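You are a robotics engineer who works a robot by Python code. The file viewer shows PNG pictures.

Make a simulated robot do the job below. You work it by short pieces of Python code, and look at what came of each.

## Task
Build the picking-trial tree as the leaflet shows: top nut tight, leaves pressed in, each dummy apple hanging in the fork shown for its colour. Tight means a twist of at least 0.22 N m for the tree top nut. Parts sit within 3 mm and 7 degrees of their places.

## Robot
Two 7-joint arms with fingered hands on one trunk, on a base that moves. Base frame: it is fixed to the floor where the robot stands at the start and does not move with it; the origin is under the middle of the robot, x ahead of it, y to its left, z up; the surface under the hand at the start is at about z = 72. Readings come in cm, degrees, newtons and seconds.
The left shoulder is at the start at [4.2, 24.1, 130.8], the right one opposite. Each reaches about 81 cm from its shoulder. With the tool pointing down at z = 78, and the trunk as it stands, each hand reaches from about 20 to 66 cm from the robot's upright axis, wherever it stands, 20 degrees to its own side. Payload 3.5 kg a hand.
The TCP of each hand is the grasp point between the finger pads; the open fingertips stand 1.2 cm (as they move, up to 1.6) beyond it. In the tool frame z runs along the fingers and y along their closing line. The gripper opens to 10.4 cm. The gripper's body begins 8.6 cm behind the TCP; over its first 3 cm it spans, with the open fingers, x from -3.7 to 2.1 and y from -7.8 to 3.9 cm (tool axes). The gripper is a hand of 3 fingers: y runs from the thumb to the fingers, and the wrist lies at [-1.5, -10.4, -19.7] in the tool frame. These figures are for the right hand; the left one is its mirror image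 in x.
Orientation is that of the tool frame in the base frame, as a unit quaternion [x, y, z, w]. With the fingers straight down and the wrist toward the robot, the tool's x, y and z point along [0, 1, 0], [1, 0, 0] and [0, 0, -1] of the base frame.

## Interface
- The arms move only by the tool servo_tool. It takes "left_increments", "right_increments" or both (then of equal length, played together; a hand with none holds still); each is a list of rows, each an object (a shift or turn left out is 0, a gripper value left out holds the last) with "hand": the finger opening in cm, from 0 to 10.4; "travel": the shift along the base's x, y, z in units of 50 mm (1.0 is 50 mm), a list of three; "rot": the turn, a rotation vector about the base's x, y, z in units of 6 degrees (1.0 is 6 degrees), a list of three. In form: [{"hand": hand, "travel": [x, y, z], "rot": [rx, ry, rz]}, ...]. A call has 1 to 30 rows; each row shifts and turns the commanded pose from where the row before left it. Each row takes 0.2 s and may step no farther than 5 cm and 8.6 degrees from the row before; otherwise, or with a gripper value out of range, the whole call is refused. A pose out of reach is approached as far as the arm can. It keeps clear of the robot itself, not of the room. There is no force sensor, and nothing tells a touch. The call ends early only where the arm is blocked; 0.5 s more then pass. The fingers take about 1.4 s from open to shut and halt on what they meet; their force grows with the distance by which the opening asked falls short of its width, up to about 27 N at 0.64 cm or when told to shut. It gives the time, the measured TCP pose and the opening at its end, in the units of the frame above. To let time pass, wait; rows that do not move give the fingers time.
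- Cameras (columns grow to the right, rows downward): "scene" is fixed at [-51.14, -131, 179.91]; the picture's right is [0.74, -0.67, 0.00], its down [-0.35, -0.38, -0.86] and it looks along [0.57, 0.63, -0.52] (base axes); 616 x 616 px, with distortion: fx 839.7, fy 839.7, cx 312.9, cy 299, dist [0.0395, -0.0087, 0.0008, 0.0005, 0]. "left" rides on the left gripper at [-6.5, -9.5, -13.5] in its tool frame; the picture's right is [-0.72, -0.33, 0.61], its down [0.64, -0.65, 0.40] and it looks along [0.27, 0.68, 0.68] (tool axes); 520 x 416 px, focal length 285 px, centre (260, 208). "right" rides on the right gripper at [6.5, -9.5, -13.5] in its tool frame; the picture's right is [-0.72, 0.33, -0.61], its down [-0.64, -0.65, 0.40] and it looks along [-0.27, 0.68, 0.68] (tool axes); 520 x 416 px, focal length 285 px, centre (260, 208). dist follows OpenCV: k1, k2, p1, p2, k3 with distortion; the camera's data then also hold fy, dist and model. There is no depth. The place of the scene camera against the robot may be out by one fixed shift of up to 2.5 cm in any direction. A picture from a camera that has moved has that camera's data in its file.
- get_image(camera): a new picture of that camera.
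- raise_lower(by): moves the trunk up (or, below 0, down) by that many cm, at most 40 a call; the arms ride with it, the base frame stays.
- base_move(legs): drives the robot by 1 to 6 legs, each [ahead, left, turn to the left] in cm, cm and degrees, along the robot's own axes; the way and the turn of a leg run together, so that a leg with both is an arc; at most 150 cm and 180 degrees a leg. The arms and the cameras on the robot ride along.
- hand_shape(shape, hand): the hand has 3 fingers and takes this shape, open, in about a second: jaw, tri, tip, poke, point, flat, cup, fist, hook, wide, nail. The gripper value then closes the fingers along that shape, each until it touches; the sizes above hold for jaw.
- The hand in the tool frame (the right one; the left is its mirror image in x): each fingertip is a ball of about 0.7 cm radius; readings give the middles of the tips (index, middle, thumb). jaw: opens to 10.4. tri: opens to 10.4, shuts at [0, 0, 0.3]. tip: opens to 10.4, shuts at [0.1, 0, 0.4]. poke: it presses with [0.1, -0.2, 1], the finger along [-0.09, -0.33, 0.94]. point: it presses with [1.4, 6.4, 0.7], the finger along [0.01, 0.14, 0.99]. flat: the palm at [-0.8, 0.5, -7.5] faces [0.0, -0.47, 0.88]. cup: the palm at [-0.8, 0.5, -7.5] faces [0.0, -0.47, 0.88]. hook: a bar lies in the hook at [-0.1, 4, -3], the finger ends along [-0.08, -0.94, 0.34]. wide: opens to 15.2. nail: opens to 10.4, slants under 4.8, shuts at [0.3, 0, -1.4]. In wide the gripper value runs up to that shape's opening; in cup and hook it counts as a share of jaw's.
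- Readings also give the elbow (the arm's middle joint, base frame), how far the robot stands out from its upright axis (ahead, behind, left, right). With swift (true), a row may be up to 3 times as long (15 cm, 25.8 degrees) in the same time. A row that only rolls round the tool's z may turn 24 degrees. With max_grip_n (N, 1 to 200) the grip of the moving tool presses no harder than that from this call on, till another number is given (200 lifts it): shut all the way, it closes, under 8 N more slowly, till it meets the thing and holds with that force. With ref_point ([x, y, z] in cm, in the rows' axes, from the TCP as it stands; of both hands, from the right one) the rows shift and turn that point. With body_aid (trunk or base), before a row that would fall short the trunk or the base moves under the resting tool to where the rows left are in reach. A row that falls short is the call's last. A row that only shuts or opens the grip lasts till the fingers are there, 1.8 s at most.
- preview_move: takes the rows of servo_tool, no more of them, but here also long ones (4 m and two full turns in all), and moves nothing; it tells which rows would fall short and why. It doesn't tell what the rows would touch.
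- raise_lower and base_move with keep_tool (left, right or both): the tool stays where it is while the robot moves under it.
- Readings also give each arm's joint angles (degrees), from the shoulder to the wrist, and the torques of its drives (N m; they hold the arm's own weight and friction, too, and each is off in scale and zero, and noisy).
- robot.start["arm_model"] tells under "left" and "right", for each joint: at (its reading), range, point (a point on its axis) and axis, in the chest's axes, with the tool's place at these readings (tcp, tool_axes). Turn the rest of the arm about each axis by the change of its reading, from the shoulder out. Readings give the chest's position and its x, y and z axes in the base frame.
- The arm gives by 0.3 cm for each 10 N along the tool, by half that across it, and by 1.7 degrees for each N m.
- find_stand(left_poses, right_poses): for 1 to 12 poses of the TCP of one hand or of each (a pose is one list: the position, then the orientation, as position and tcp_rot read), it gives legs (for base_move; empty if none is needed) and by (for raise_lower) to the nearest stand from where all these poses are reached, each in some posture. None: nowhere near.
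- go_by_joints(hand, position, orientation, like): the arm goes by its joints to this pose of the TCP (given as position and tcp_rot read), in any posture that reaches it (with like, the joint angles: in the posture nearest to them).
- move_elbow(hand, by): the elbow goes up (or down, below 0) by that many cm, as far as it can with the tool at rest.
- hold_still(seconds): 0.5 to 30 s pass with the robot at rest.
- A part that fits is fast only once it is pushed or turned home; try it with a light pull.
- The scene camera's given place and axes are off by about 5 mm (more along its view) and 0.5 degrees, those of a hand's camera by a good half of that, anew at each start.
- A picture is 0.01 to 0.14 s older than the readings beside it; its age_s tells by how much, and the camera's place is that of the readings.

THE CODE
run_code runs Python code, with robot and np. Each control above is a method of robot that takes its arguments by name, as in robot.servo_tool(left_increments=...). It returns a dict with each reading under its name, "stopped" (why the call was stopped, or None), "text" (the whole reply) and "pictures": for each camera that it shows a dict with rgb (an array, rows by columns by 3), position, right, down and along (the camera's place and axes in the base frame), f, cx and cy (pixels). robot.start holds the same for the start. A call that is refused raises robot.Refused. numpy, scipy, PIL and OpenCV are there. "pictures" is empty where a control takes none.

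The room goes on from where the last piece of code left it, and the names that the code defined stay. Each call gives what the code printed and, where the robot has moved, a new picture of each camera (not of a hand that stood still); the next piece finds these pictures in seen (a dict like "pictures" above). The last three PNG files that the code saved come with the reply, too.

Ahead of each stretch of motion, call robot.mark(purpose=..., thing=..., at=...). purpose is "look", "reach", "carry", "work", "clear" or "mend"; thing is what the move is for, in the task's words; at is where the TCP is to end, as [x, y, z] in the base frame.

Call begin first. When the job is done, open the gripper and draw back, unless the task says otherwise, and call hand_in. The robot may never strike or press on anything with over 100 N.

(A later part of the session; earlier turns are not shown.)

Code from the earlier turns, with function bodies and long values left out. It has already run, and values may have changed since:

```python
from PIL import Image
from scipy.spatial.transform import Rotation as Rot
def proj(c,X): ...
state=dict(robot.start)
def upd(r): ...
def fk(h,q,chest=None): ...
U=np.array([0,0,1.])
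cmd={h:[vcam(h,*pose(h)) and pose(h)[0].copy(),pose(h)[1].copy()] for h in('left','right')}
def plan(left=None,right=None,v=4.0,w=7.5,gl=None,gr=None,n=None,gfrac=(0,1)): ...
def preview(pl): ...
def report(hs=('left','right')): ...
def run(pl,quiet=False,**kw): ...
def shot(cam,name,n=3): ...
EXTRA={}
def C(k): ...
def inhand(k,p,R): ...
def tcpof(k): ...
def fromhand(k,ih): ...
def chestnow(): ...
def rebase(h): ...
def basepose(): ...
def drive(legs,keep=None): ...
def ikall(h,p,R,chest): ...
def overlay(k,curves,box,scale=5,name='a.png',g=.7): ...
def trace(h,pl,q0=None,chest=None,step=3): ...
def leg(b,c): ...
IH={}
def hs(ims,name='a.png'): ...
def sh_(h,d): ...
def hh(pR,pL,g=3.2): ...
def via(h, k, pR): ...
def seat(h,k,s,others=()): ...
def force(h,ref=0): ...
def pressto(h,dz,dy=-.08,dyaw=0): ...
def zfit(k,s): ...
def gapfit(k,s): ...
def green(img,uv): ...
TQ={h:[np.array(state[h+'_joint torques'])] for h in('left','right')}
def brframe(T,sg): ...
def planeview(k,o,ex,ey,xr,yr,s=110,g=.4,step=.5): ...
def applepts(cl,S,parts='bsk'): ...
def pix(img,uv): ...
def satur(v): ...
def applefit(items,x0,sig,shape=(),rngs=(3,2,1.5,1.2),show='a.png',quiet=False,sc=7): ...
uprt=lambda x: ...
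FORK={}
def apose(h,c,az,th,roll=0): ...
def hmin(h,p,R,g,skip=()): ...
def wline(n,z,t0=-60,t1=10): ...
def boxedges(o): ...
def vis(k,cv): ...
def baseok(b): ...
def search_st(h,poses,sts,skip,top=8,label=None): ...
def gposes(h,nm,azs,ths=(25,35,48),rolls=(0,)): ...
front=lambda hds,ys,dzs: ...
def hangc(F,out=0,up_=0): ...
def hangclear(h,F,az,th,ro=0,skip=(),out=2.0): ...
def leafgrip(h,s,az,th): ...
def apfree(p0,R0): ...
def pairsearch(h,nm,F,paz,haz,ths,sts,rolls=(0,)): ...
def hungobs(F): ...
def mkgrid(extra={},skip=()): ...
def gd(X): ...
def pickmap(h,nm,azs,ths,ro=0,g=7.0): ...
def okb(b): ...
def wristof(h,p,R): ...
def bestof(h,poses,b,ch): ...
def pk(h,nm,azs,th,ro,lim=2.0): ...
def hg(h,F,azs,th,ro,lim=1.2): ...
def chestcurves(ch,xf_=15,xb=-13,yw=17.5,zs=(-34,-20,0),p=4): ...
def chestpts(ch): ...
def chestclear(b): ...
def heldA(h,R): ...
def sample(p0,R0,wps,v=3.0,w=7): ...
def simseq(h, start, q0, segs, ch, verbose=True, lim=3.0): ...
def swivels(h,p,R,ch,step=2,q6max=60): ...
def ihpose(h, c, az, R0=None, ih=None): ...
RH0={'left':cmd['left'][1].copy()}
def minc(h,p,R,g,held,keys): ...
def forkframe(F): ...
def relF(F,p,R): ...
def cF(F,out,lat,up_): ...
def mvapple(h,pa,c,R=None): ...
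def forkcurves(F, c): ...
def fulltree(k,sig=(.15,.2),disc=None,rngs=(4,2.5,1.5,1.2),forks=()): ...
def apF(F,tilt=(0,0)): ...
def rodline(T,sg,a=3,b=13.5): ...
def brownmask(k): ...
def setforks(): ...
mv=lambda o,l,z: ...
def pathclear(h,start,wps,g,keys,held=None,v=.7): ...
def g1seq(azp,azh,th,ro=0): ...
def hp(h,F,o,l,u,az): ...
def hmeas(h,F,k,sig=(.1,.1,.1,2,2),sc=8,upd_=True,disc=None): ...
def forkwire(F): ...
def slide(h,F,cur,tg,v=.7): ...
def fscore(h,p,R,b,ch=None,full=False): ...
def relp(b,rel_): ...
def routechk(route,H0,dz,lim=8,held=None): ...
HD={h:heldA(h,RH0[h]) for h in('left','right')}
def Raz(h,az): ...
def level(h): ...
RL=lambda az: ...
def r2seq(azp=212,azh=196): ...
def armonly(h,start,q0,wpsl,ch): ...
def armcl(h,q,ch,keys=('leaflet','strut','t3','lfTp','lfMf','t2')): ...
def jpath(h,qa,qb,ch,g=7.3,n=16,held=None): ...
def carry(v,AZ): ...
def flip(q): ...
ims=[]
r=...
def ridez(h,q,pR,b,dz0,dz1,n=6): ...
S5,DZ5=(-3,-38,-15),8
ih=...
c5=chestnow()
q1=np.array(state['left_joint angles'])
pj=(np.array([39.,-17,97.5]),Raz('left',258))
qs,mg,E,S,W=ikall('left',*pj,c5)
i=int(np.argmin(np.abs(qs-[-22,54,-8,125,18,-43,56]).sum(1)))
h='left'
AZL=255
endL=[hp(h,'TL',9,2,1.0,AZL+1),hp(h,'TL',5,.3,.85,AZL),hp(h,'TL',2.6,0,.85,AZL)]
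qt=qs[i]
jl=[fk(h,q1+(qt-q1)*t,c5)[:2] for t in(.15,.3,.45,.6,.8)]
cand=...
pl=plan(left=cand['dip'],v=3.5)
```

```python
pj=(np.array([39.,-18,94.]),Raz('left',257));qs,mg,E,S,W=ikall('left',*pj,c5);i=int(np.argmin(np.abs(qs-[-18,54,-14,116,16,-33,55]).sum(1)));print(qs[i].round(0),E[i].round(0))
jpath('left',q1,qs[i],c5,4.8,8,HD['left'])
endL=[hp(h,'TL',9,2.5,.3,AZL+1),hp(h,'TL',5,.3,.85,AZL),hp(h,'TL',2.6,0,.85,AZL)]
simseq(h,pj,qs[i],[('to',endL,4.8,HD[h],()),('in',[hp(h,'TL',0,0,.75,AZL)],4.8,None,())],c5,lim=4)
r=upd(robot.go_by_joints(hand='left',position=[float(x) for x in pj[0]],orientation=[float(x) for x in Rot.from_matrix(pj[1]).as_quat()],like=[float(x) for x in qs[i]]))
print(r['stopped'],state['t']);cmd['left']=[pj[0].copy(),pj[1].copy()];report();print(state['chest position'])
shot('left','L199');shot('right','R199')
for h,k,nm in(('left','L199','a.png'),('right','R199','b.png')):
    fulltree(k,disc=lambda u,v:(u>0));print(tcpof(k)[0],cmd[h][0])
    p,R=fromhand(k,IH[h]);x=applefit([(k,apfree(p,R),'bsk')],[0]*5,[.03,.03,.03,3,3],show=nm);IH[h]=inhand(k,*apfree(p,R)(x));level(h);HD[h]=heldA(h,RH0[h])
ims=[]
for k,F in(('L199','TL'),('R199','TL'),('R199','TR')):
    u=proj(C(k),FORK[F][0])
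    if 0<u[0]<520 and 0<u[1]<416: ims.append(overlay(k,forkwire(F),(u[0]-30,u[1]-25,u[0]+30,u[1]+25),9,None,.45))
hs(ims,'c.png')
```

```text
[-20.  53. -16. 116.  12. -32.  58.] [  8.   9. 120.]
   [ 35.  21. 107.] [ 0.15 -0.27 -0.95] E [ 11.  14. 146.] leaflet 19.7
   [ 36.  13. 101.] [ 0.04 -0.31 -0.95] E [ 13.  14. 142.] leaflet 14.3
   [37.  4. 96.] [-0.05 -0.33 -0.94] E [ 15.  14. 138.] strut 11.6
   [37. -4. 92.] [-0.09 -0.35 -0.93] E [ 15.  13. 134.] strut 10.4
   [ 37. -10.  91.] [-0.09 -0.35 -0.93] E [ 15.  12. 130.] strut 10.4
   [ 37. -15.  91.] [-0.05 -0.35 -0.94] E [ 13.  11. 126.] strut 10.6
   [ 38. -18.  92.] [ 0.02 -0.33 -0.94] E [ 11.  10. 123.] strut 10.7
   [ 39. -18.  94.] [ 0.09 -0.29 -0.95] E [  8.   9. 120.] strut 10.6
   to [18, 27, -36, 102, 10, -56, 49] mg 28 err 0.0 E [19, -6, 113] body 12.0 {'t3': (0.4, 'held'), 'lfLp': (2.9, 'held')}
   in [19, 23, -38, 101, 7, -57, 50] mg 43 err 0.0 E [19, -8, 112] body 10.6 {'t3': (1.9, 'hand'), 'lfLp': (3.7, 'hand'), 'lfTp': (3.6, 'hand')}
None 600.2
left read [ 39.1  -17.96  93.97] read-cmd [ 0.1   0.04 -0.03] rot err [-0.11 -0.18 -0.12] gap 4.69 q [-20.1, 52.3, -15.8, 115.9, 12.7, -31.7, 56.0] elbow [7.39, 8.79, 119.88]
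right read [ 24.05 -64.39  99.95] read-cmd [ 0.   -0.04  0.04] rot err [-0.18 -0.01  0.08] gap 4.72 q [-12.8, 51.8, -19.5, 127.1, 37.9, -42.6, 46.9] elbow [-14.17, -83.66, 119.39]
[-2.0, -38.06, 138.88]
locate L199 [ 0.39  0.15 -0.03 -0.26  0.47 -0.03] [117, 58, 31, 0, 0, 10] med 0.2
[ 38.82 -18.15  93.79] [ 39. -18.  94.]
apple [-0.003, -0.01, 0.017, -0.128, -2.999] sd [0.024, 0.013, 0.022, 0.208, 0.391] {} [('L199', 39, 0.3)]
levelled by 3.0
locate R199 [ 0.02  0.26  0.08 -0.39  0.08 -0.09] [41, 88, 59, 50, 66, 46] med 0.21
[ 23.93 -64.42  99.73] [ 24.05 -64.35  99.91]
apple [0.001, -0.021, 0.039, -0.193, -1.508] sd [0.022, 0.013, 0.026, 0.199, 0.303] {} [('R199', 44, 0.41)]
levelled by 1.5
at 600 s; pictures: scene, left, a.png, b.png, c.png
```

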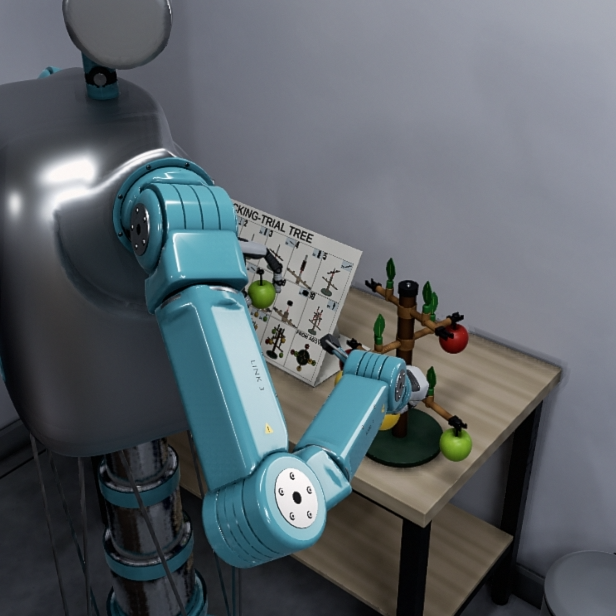

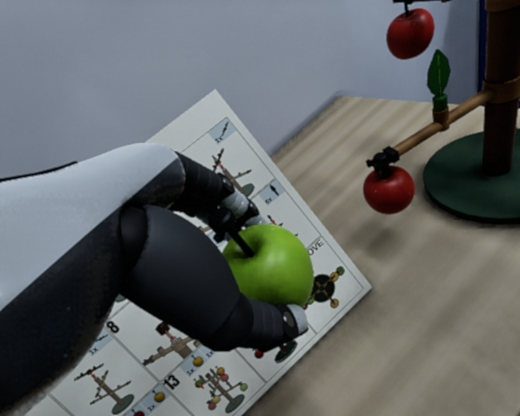

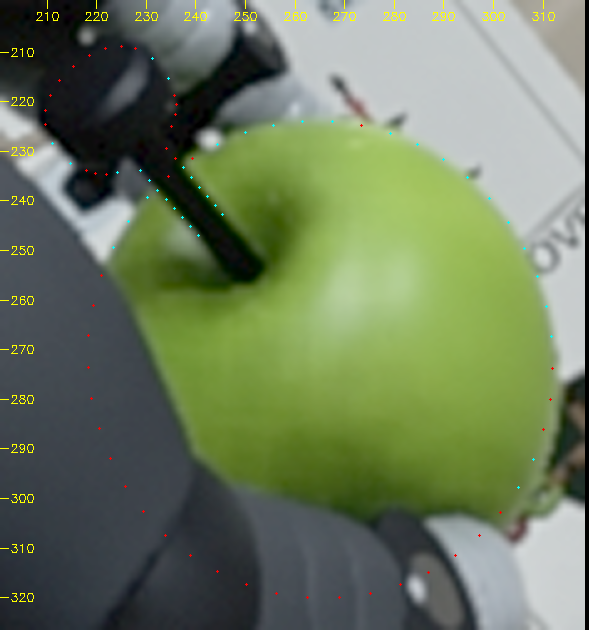

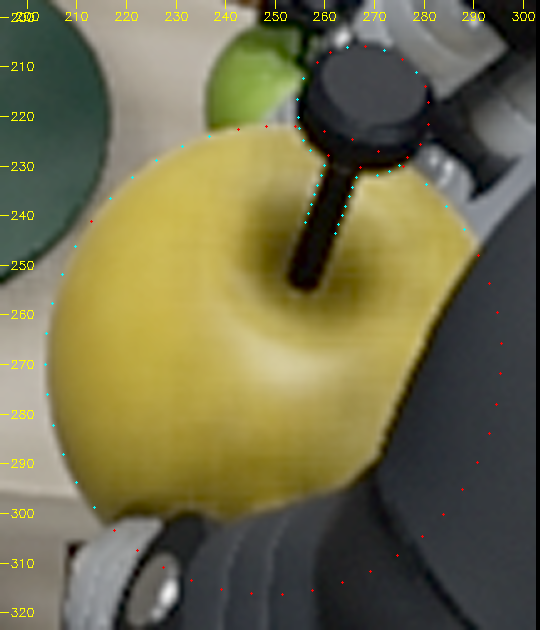

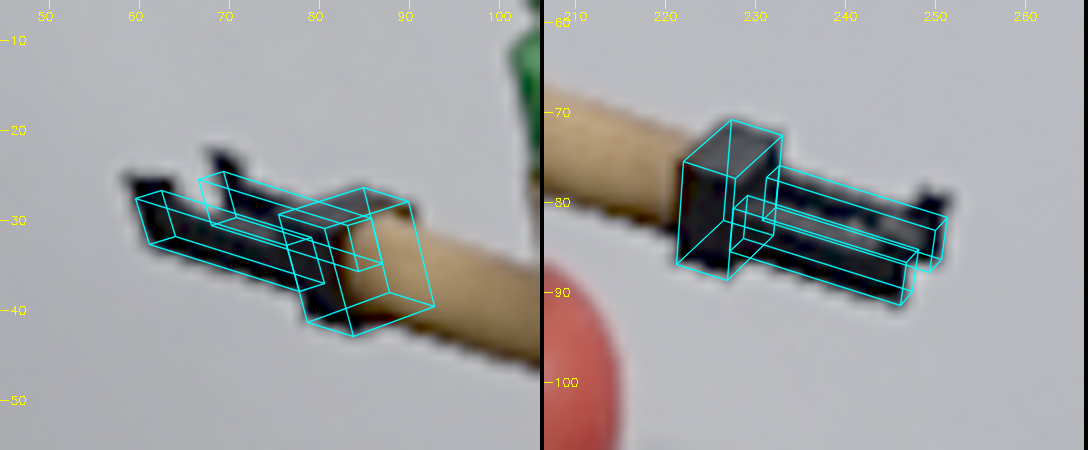

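```python
AZL,AZR=256,70;ch=chestnow()
o=np.array([0,0,.15])
endL=[(p+o,R) for p,R in(hp('left','TL',9,2.5,.3,AZL),hp('left','TL',5,.3,.8,AZL),hp('left','TL',2.6,0,.8,AZL))]
endR=[(p+o,R) for p,R in(hp('right','TR',8,-7,1.4,AZR+3),hp('right','TR',5,-.8,.9,AZR),hp('right','TR',2.6,0,.8,AZR))]
simseq('left',cmd['left'],state['left_joint angles'],[('to',endL,4.8,HD['left'],()),('in',[hp('left','TL',0,0,.75,AZL)],4.8,None,())],ch,lim=4)
simseq('right',cmd['right'],state['right_joint angles'],[('to',endR,4.8,HD['right'],()),('in',[hp('right','TR',0,0,.75,AZR)],4.8,None,())],ch,lim=4)
print(hh(hp('right','TR',0,0,0,AZR),hp('left','TL',0,0,0,AZL),7.2))
pl=plan(left=endL,right=endR,v=2.8);preview(pl);run(pl)
rL,hkL=hmeas('left','TL','L200',sig=(.03,.03,.03,2,2));iL=[np.array(Image.open('b.png'))]
rR,hkR=hmeas('right','TR','R200',sig=(.03,.03,.03,2,2));iR=[np.array(Image.open('b.png'))]
Image.fromarray(iL[0]).save('a.png')
shot('scene','S200');EXTRA['S200']=EXTRA['S190'].copy()
xL=applefit([('S200',apF('TL'),'bsk')],[rL[0],rL[1],hkL,0,0],[.04,.3,.3,2,2],show=None)
xR=applefit([('S200',apF('TR'),'bsk')],[rR[0],rR[1],hkR,0,0],[.04,.3,.3,2,2],show=None)
ims=[]
for F in('TL','TR'):
    u=proj(C('S200'),FORK[F][0]);bx=(u[0]-28,u[1]-20,u[0]+28,u[1]+42);ims.append(overlay('S200',forkwire(F),bx,12,None,.5))
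hs(ims,'c.png')
```

```text
to [20, 26, -36, 101, 13, -59, 49] mg 29 err 0.0 E [20, -7, 113] body 12.4 {'t3': (0.3, 'held'), 'lfLp': (3.0, 'held')}
   in [21, 22, -38, 99, 10, -60, 51] mg 45 err 0.0 E [20, -9, 113] body 10.9 {'t3': (2.0, 'hand'), 'lfLp': (3.8, 'hand'), 'lfTp': (3.8, 'hand')}
   to [24, 22, -33, 90, 27, -55, 47] mg 21 err 0.0 E [4, -75, 113] body 11.3 {'t3': (0.4, 'held'), 'lfLm': (2.9, 'held')}
   in [25, 18, -34, 90, 23, -56, 49] mg 41 err 0.0 E [5, -73, 113] body 9.9 {'t3': (1.7, 'hand')}
12.5
every row is in reach
left fingertips at the last pose, as now bent (base frame): [[51.1, -38.2, 98.1], [51.5, -36.6, 97.6], [45.0, -36.5, 97.4]]
right fingertips at the last pose, as now bent (base frame): [[47.3, -61.9, 97.7], [46.8, -63.2, 97.0], [41.2, -60.2, 97.8]]
left read [ 48.25 -36.98  97.98] read-cmd [-0.05 -0.04 -0.02] rot err [ 0.11  0.09 -0.15] gap 4.66 q [19.5, 25.2, -35.2, 101.1, 12.8, -59.2, 48.5] elbow [19.41, -6.92, 112.95]
right read [ 44.34 -61.59  97.86] read-cmd [-0.01  0.04  0.02] rot err [-0.08  0.35  0.25] gap 4.72 q [24.3, 21.6, -32.7, 90.5, 27.2, -55.4, 46.4] elbow [4.27, -74.64, 113.25]
locate L200 [ 0.1  -0.1   0.01  0.   -0.14  0.01] [35, 40, 24, 39, 40] med 0.27
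tcp [ 48.27 -37.05  97.85] cmd [ 48.3  -36.94  98.  ]
apple [-0.012, 0.041, -0.005, -1.526, 1.528] sd [0.024, 0.014, 0.024, 0.252, 0.562] {} [('L200', 33, 0.33)]
TL stem at fork level (out,lat) [ 2.64 -0.05] knob underside over prongs 0.8 tilt (out,lat) deg [ 1.7 -1.3]
locate R200 [-0.07  0.16  0.04 -0.08 -0.02  0.01] [29, 25, 36, 34] med 0.27
tcp [ 44.33 -61.7   97.73] cmd [ 44.35 -61.63  97.84]
apple [-0.031, -0.019, 0.015, -0.046, 1.44] sd [0.023, 0.013, 0.025, 0.197, 0.322] {} [('R200', 40, 0.32)]
TR stem at fork level (out,lat) [2.66 0.06] knob underside over prongs 0.86 tilt (out,lat) deg [-0.5  1.6]
apple [2.634, -0.128, 0.901, 1.424, -4.024] sd [0.04, 0.036, 0.036, 0.762, 0.841] {} [('S200', 61, 0.17)]
apple [2.656, -0.333, 0.734, 0.53, -2.253] sd [0.039, 0.06, 0.08, 0.91, 0.769] {} [('S200', 32, 0.16)]
at 603 s; pictures: scene, right, left, b.png, a.png, c.png
```

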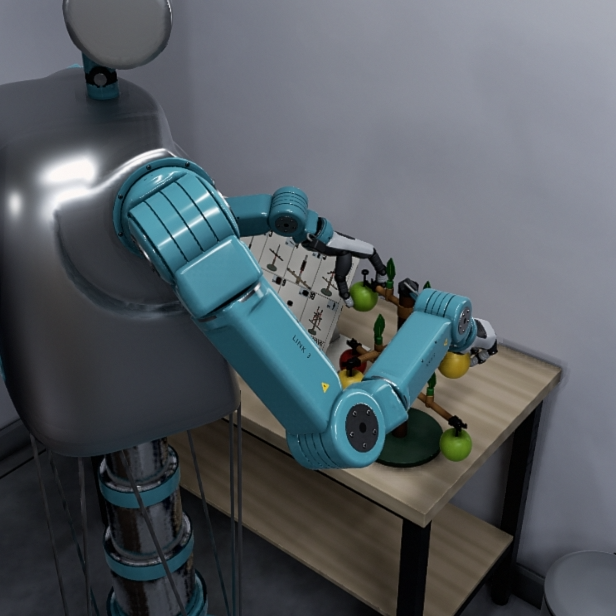

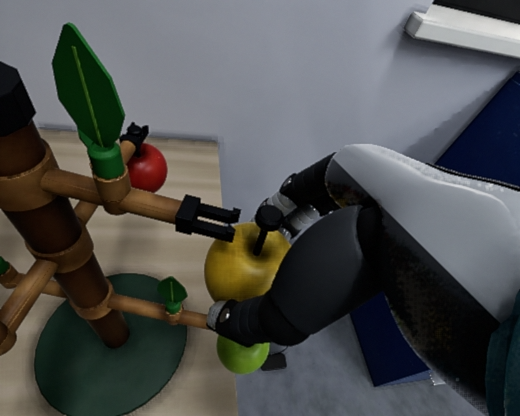

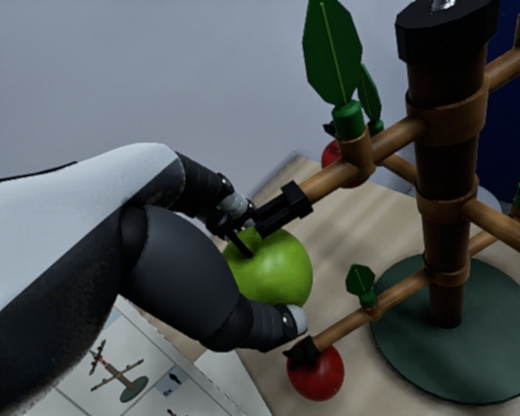

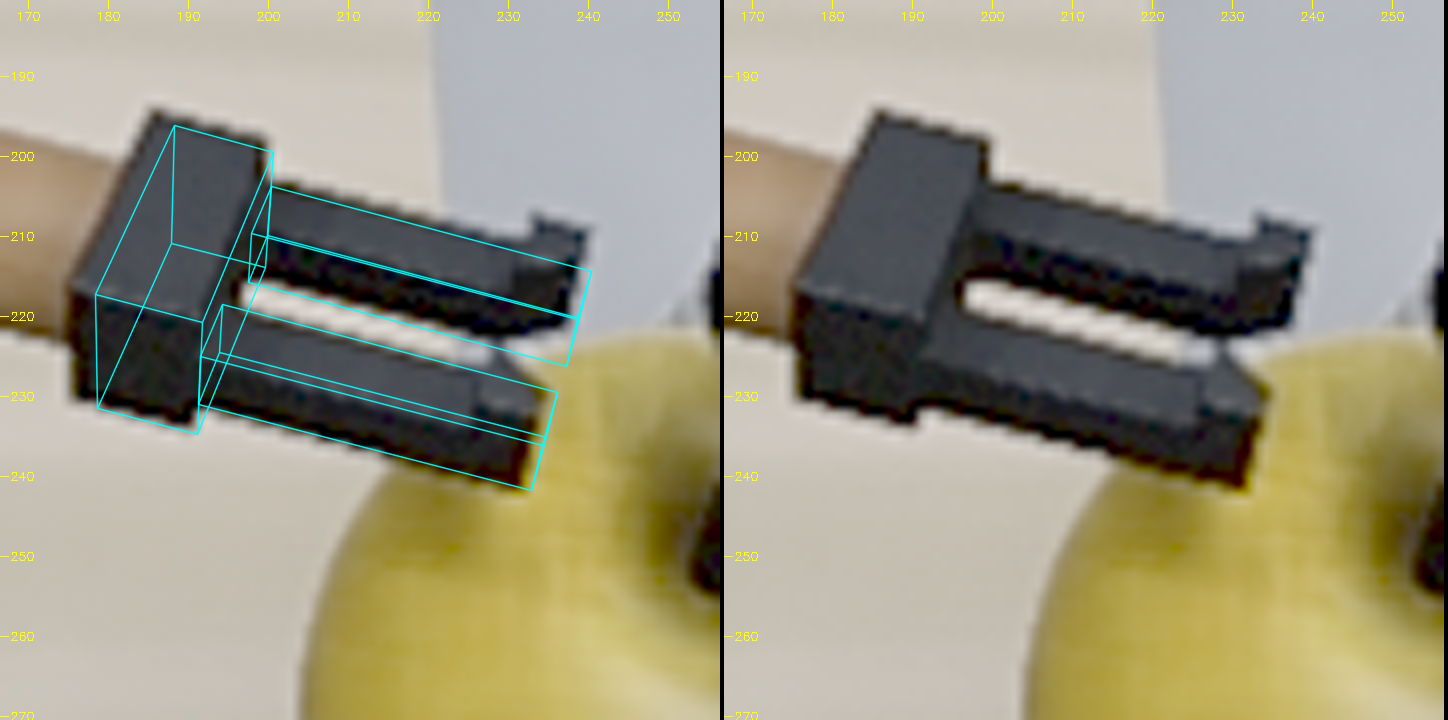

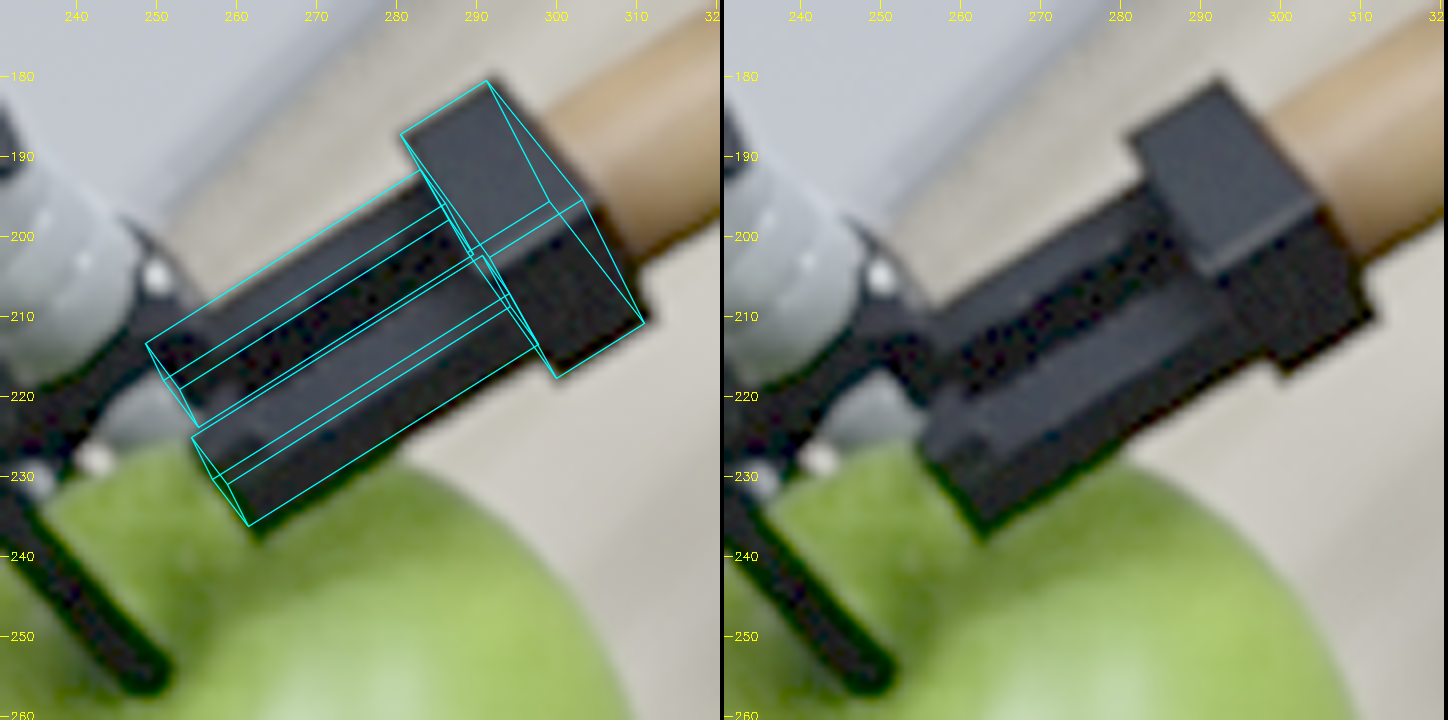

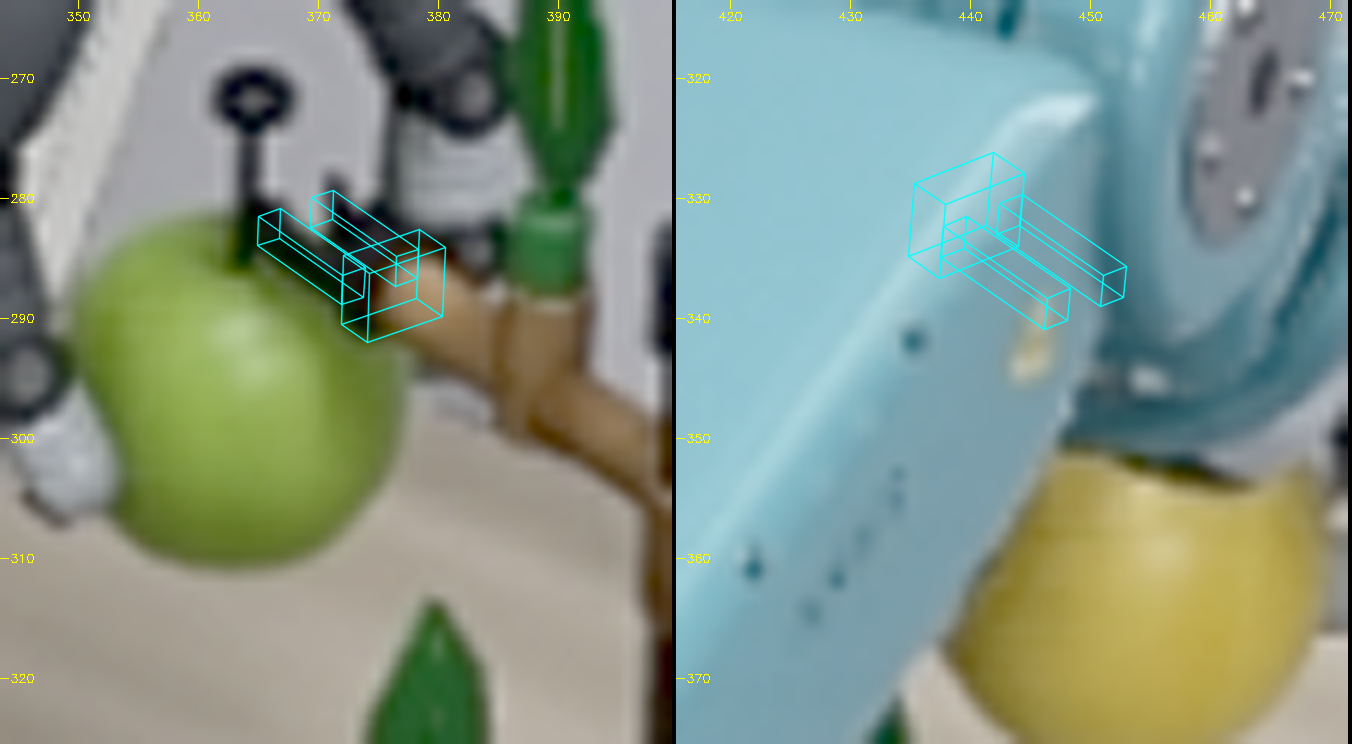

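```python
xL=applefit([('L200',apF('TL'),'bsk'),('S200',apF('TL'),'bsk')],[rL[0],rL[1],hkL,1.5,-2],[.3,.3,.3,3,3],show='a.png')
xR=applefit([('R200',apF('TR'),'bsk'),('S200',apF('TR'),'b')],[rR[0],rR[1],hkR,0,1],[.3,.15,.15,3,3],show='b.png')
x=applefit([('S200',apF('TR'),'b')],[2.66,rR[1],hkR,0,0],[.03,.3,.3,.1,.1],show=None)
ims=[]
for k_,F in(('L200','TL'),('R200','TR')):
    s,Rf=forkframe(F);cl=Rf.T@(C(k_)['position']-s);print(k_,cl.round(1));sg=np.sign(cl[1])
    ims.append(np.vstack([planeview(k_,s+Rf[:,1]*.75*sg,Rf[:,0],U,(-2.2,3.6),(-1.0,1.2),s=130,g=.35),planeview(k_,s+U*.25,Rf[:,0],-Rf[:,1]*sg,(-2.2,3.6),(-1.2,1.6),s=130,g=.35)]))
hs(ims,'c.png')
```

```text
apple [2.692, -0.154, 0.847, 1.929, -4.281] sd [0.01, 0.024, 0.018, 0.211, 0.357] {} [('L200', 40, 0.27), ('S200', 61, 0.13)]
apple [2.651, -0.086, 1.052, -0.885, 1.54] sd [0.008, 0.039, 0.045, 0.222, 0.321] {} [('R200', 45, 0.27), ('S200', 17, 0.51)]
apple [2.659, -0.133, 0.789, 0.001, 0.002] sd [0.03, 0.064, 0.063, 0.1, 0.1] {} [('S200', 23, 0.19)]
L200 [-0.1 10.8 10.2]
R200 [ 1.5 -8.8 12. ]
at 603 s; pictures: a.png, b.png, c.png
```

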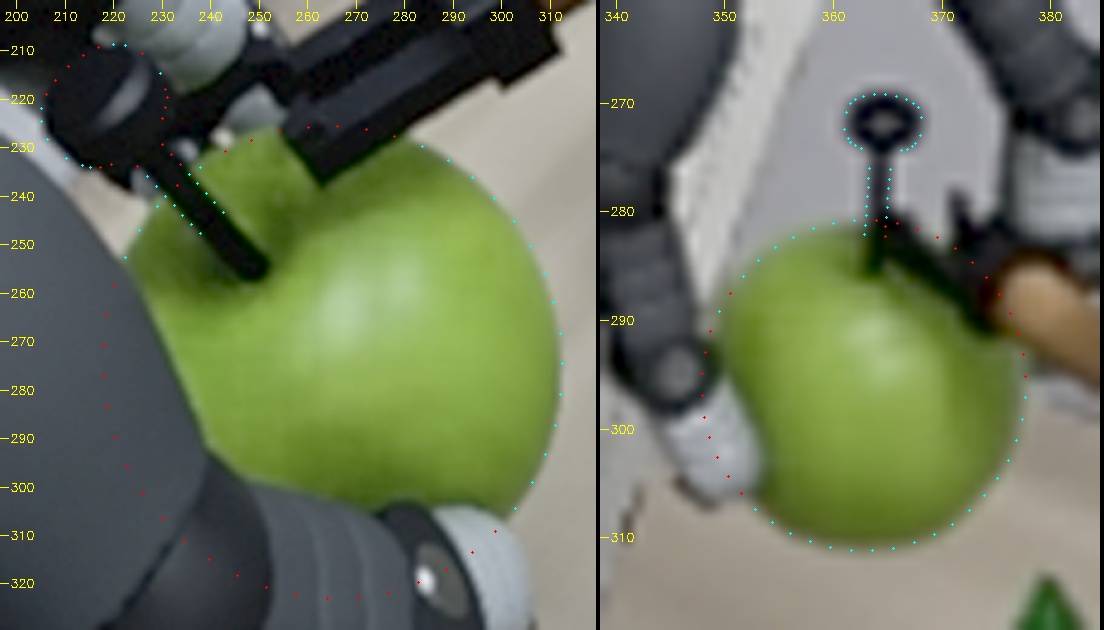

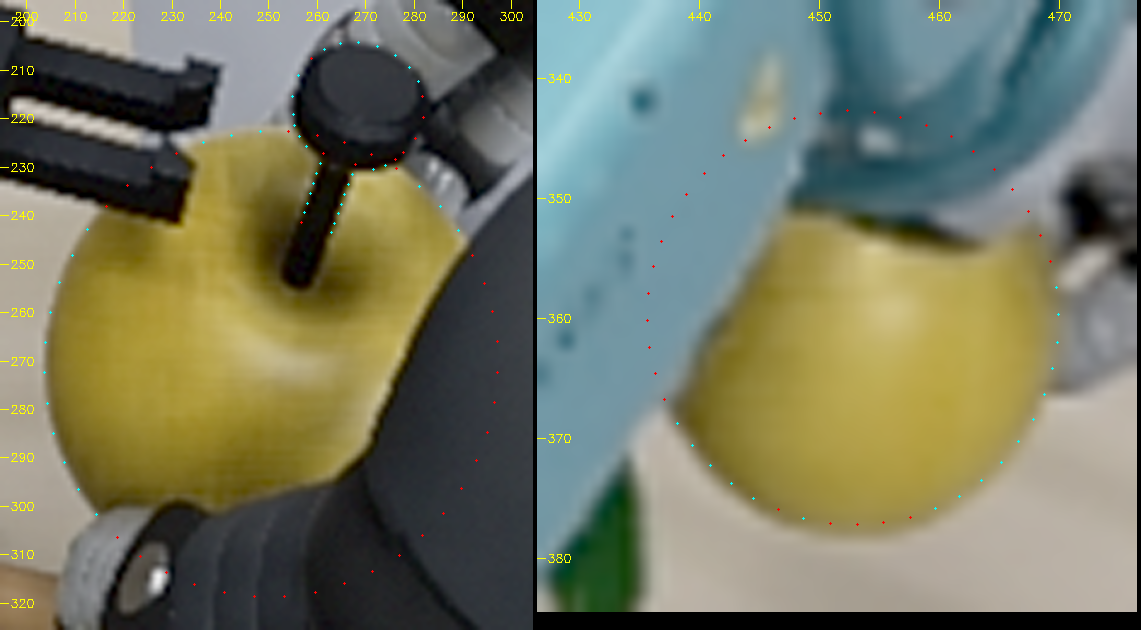

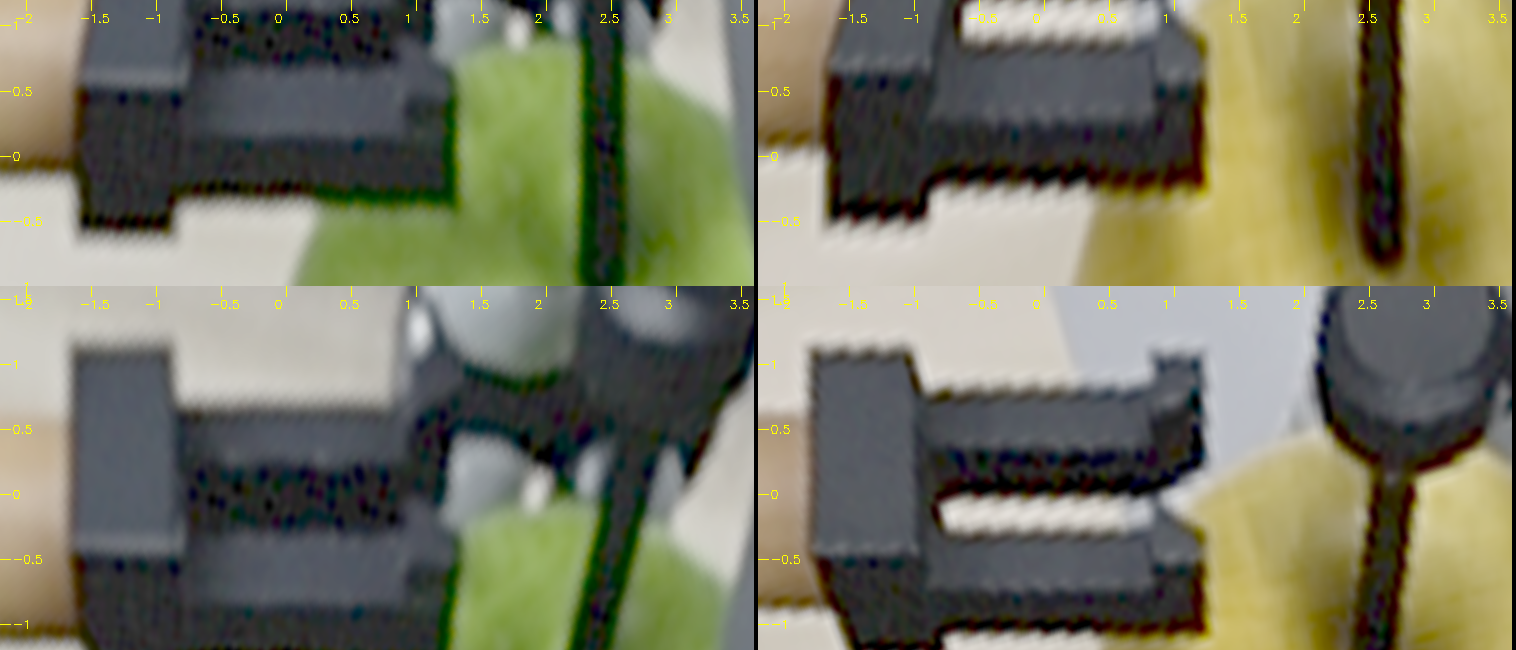

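```python
for h_ in('left','right'): TQ[h_]=[np.array(state[h_+'_joint torques'])]
tg=[(1.8,0,.76,.3,0),(0.7,0,.74,0,0),(0.06,0,.6,0,0),(0.0,0,.2,0,0)]
pl=plan(left=slide('left','TL',[2.64,-.16,.87,1.9,-3.8],tg),right=slide('right','TR',[2.68,.02,.88,-.7,1.4],tg),v=.6,w=2);run(pl)
force('left');force('right')
rL,hkL=hmeas('left','TL','L201',sig=(.03,.03,.03,2,2));iL=[np.array(Image.open('b.png'))]
rR,hkR=hmeas('right','TR','R201',sig=(.03,.03,.03,2,2))
Image.fromarray(iL[0]).save('a.png')
shot('scene','S201');EXTRA['S201']=EXTRA['S190'].copy()
xL=applefit([('L201',apF('TL'),'bsk'),('S201',apF('TL'),'bk')],[rL[0],rL[1],hkL,0,0],[.2,.2,.2,2,2],show=None)
x=applefit([('S201',apF('TR'),'b')],[rR[0],rR[1],hkR,0,0],[.03,.3,.3,.1,.1],show=None)
ims=[]
for k_,F in(('L201','TL'),('R201','TR')):
    s,Rf=forkframe(F);cl=Rf.T@(C(k_)['position']-s);sg=np.sign(cl[1])
    ims.append(np.vstack([planeview(k_,s+Rf[:,1]*.75*sg,Rf[:,0],U,(-2.2,2.2),(-1.0,1.2),s=150,g=.35),planeview(k_,s,Rf[:,0],U,(-2.2,2.2),(-1.6,1.8),s=150,g=.35)]))
hs(ims,'c.png')
```

```text
left read [ 48.04 -39.37  97.33] read-cmd [0.02 0.05 0.  ] rot err [ 0.12 -0.17  0.01] gap 4.66 q [18.5, 20.7, -37.3, 99.6, 3.2, -57.7, 50.3] elbow [18.67, -9.04, 111.86]
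right read [ 45.02 -58.92  97.13] read-cmd [ 0.12  0.03 -0.04] rot err [ 0.04 -0.05  0.31] gap 4.72 q [23.2, 18.2, -33.6, 89.5, 22.9, -53.0, 48.0] elbow [4.4, -72.55, 112.43]
left force on thing [ 0.9 -1.2 -1.4]
right force on thing [ 0.9  0.9 -1. ]
locate L201 [-0.05  0.09 -0.09 -0.25 -0.24 -0.09] [17, 34, 31, 51, 44] med 0.24
tcp [ 47.92 -39.43  97.34] cmd [ 48.02 -39.42  97.33]
apple [-0.022, 0.019, -0.013, -0.794, 2.475] sd [0.025, 0.014, 0.025, 0.291, 0.638] {} [('L201', 21, 0.27)]
TL stem at fork level (out,lat) [0.22 0.02] knob underside over prongs 0.27 tilt (out,lat) deg [1.  0.5]
locate R201 [ 0.02  0.08 -0.01 -0.08 -0.3  -0.06] [34, 39, 36, 47] med 0.27
tcp [ 44.71 -59.02  97.22] cmd [ 44.9  -58.95  97.17]
apple [-0.011, -0.084, -0.008, 0.158, -0.318] sd [0.025, 0.015, 0.027, 0.256, 0.387] {} [('R201', 20, 0.36)]
TR stem at fork level (out,lat) [ 0.11 -0.13] knob underside over prongs 0.33 tilt (out,lat) deg [ 0.6 -0.4]
apple [0.255, -0.089, 0.205, 1.152, -1.43] sd [0.023, 0.04, 0.029, 0.327, 0.441] {} [('L201', 21, 0.19), ('S201', 39, 0.17)]
apple [0.11, -0.18, 0.245, -0.0, 0.0] sd [0.03, 0.068, 0.065, 0.1, 0.1] {} [('S201', 19, 0.14)]
at 605 s; pictures: scene, right, left, b.png, a.png, c.png
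```

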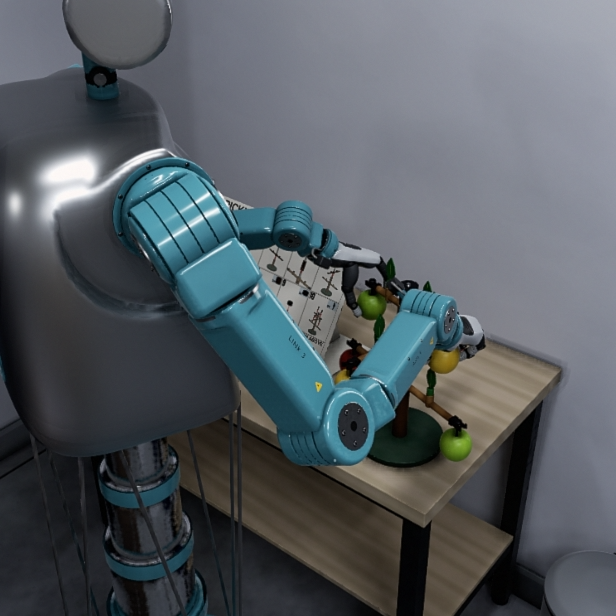

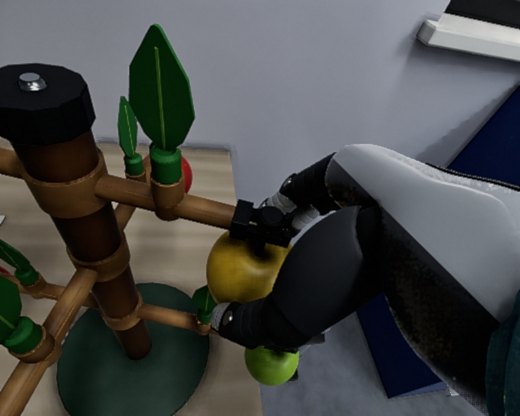

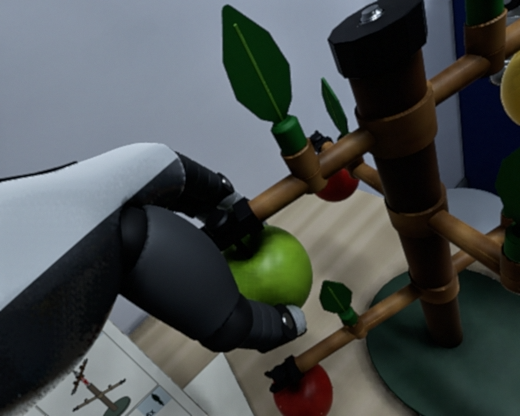

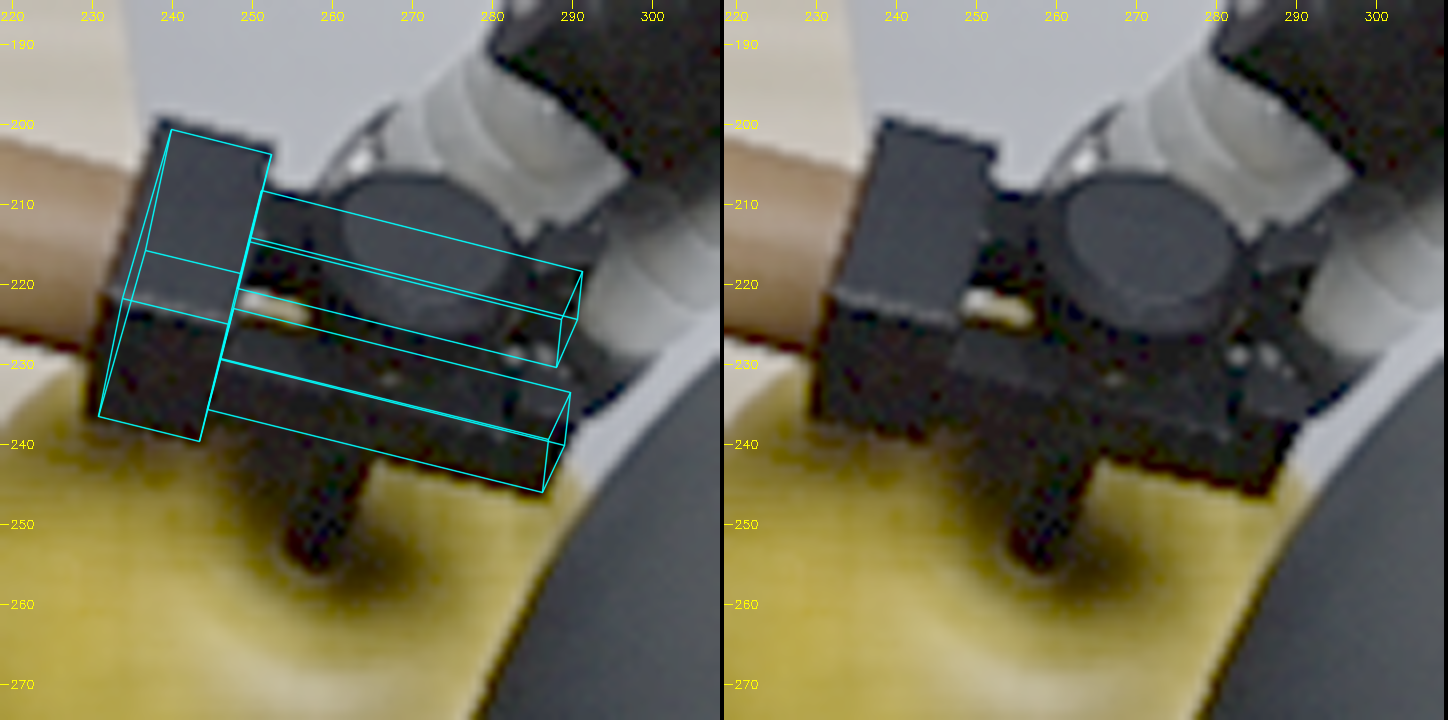

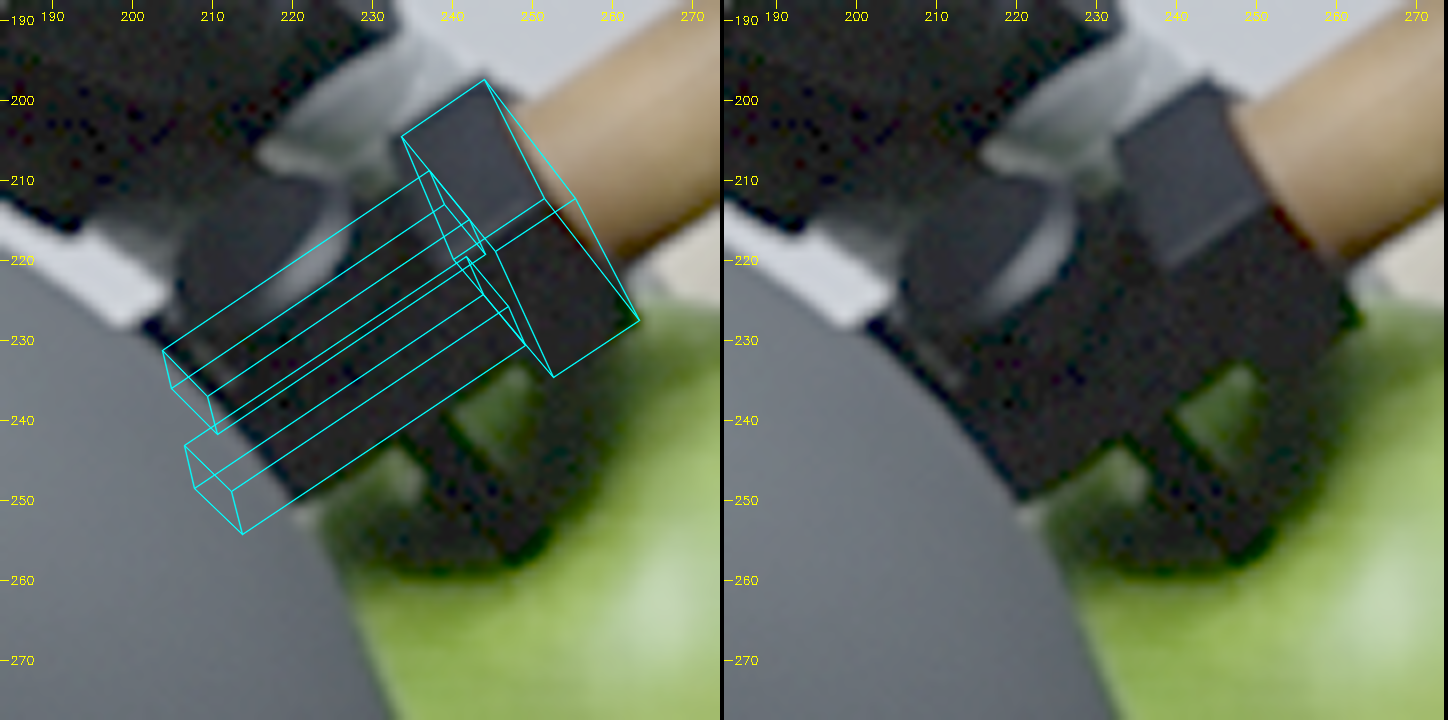

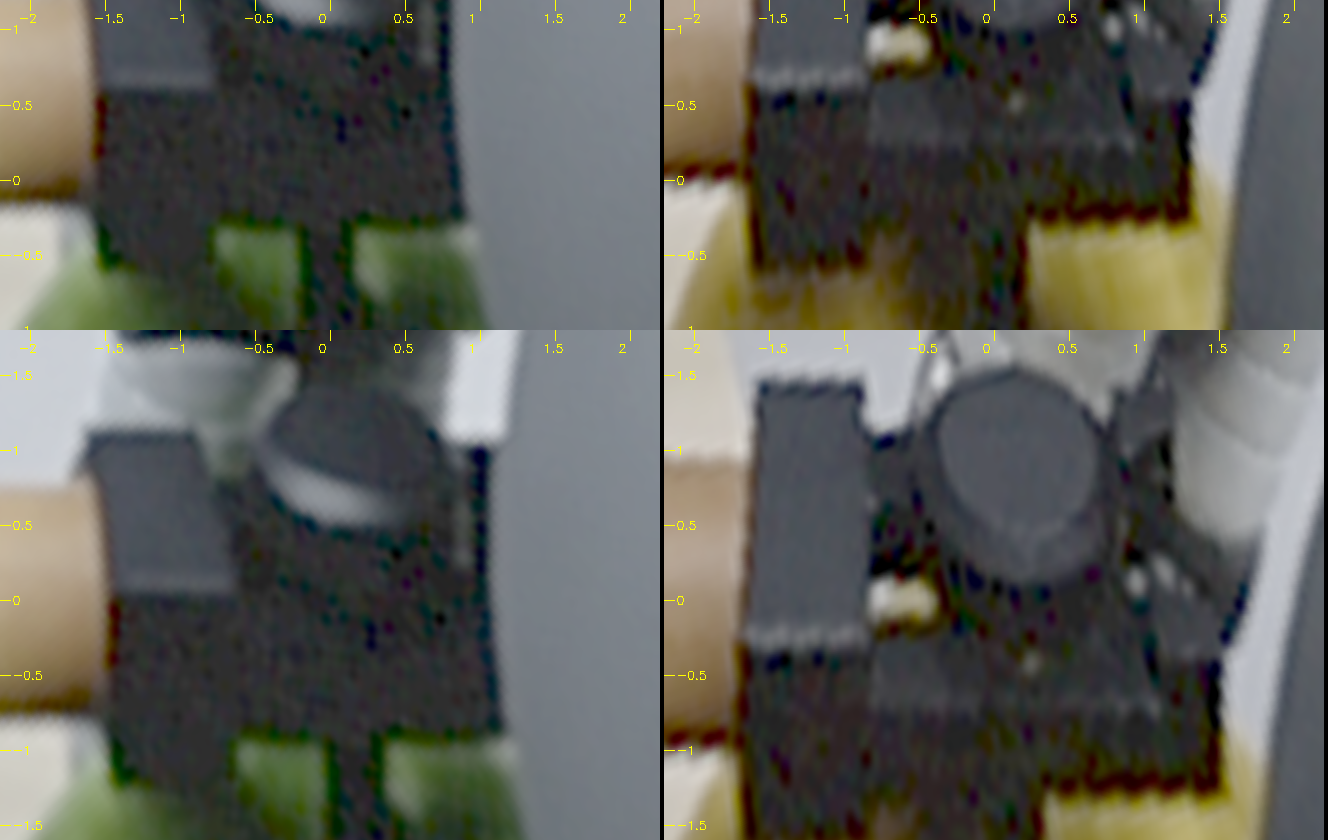

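```python
dl=forkframe('TL')[1]@np.array([-.14,.03,-.2]);dr=forkframe('TR')[1]@np.array([-.1,.09,-.25])
robot.mark(purpose='carry',thing='green and yellow dummy apples into the top forks',at=[float(x) for x in cmd['left'][0]+dl])
run(plan(left=[sh_('left',dl)],right=[sh_('right',dr)],v=.4))
hmeas('left','TL','L202',upd_=False)
import shutil
shutil.copy('b.png','bl.png')
hmeas('right','TR','R202',upd_=False)
from PIL import Image
Image.open('bl.png').save('c.png')
```

```text
left read [ 48.01 -39.55  97.15] read-cmd [0.04 0.01 0.02] rot err [ 0.22 -0.12 -0.15] gap 4.66 q [19.0, 21.3, -38.5, 99.2, 3.0, -57.3, 51.6] elbow [18.86, -8.98, 111.96]
right read [ 44.93 -58.89  97.03] read-cmd [-0.07 -0.02  0.11] rot err [ 0.04 -0.05  0.31] gap 4.7 q [23.2, 17.9, -33.7, 88.9, 22.8, -52.6, 47.9] elbow [4.73, -72.6, 112.65]
locate L202 [-0.06  0.09 -0.08 -0.2  -0.33 -0.08] [18, 26, 29, 41, 43] med 0.24
tcp [ 47.85 -39.52  97.11] cmd [ 47.97 -39.56  97.13]
apple [-0.086, 0.015, 0.031, 0.749, 0.146] sd [0.056, 0.018, 0.06, 0.395, 0.784] {} [('L202', 24, 0.31)]
TL stem at fork level (out,lat) [0.06 0.14] knob underside over prongs 0.07 tilt (out,lat) deg [0.2 0.1]
locate R202 [-0.03  0.19 -0.07 -0.06 -0.24 -0.09] [29, 40, 38, 46] med 0.25
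tcp [ 44.79 -58.96  97.04] cmd [ 45.   -58.87  96.92]
apple [-0.035, -0.009, 0.049, -0.044, 0.166] sd [0.059, 0.017, 0.08, 0.396, 0.68] {} [('R202', 19, 0.14)]
TR stem at fork level (out,lat) [ 0.05 -0.09] knob underside over prongs 0.2 tilt (out,lat) deg [ 0.5 -0.4]
at 606 s; pictures: scene, a.png, b.png, c.png
```

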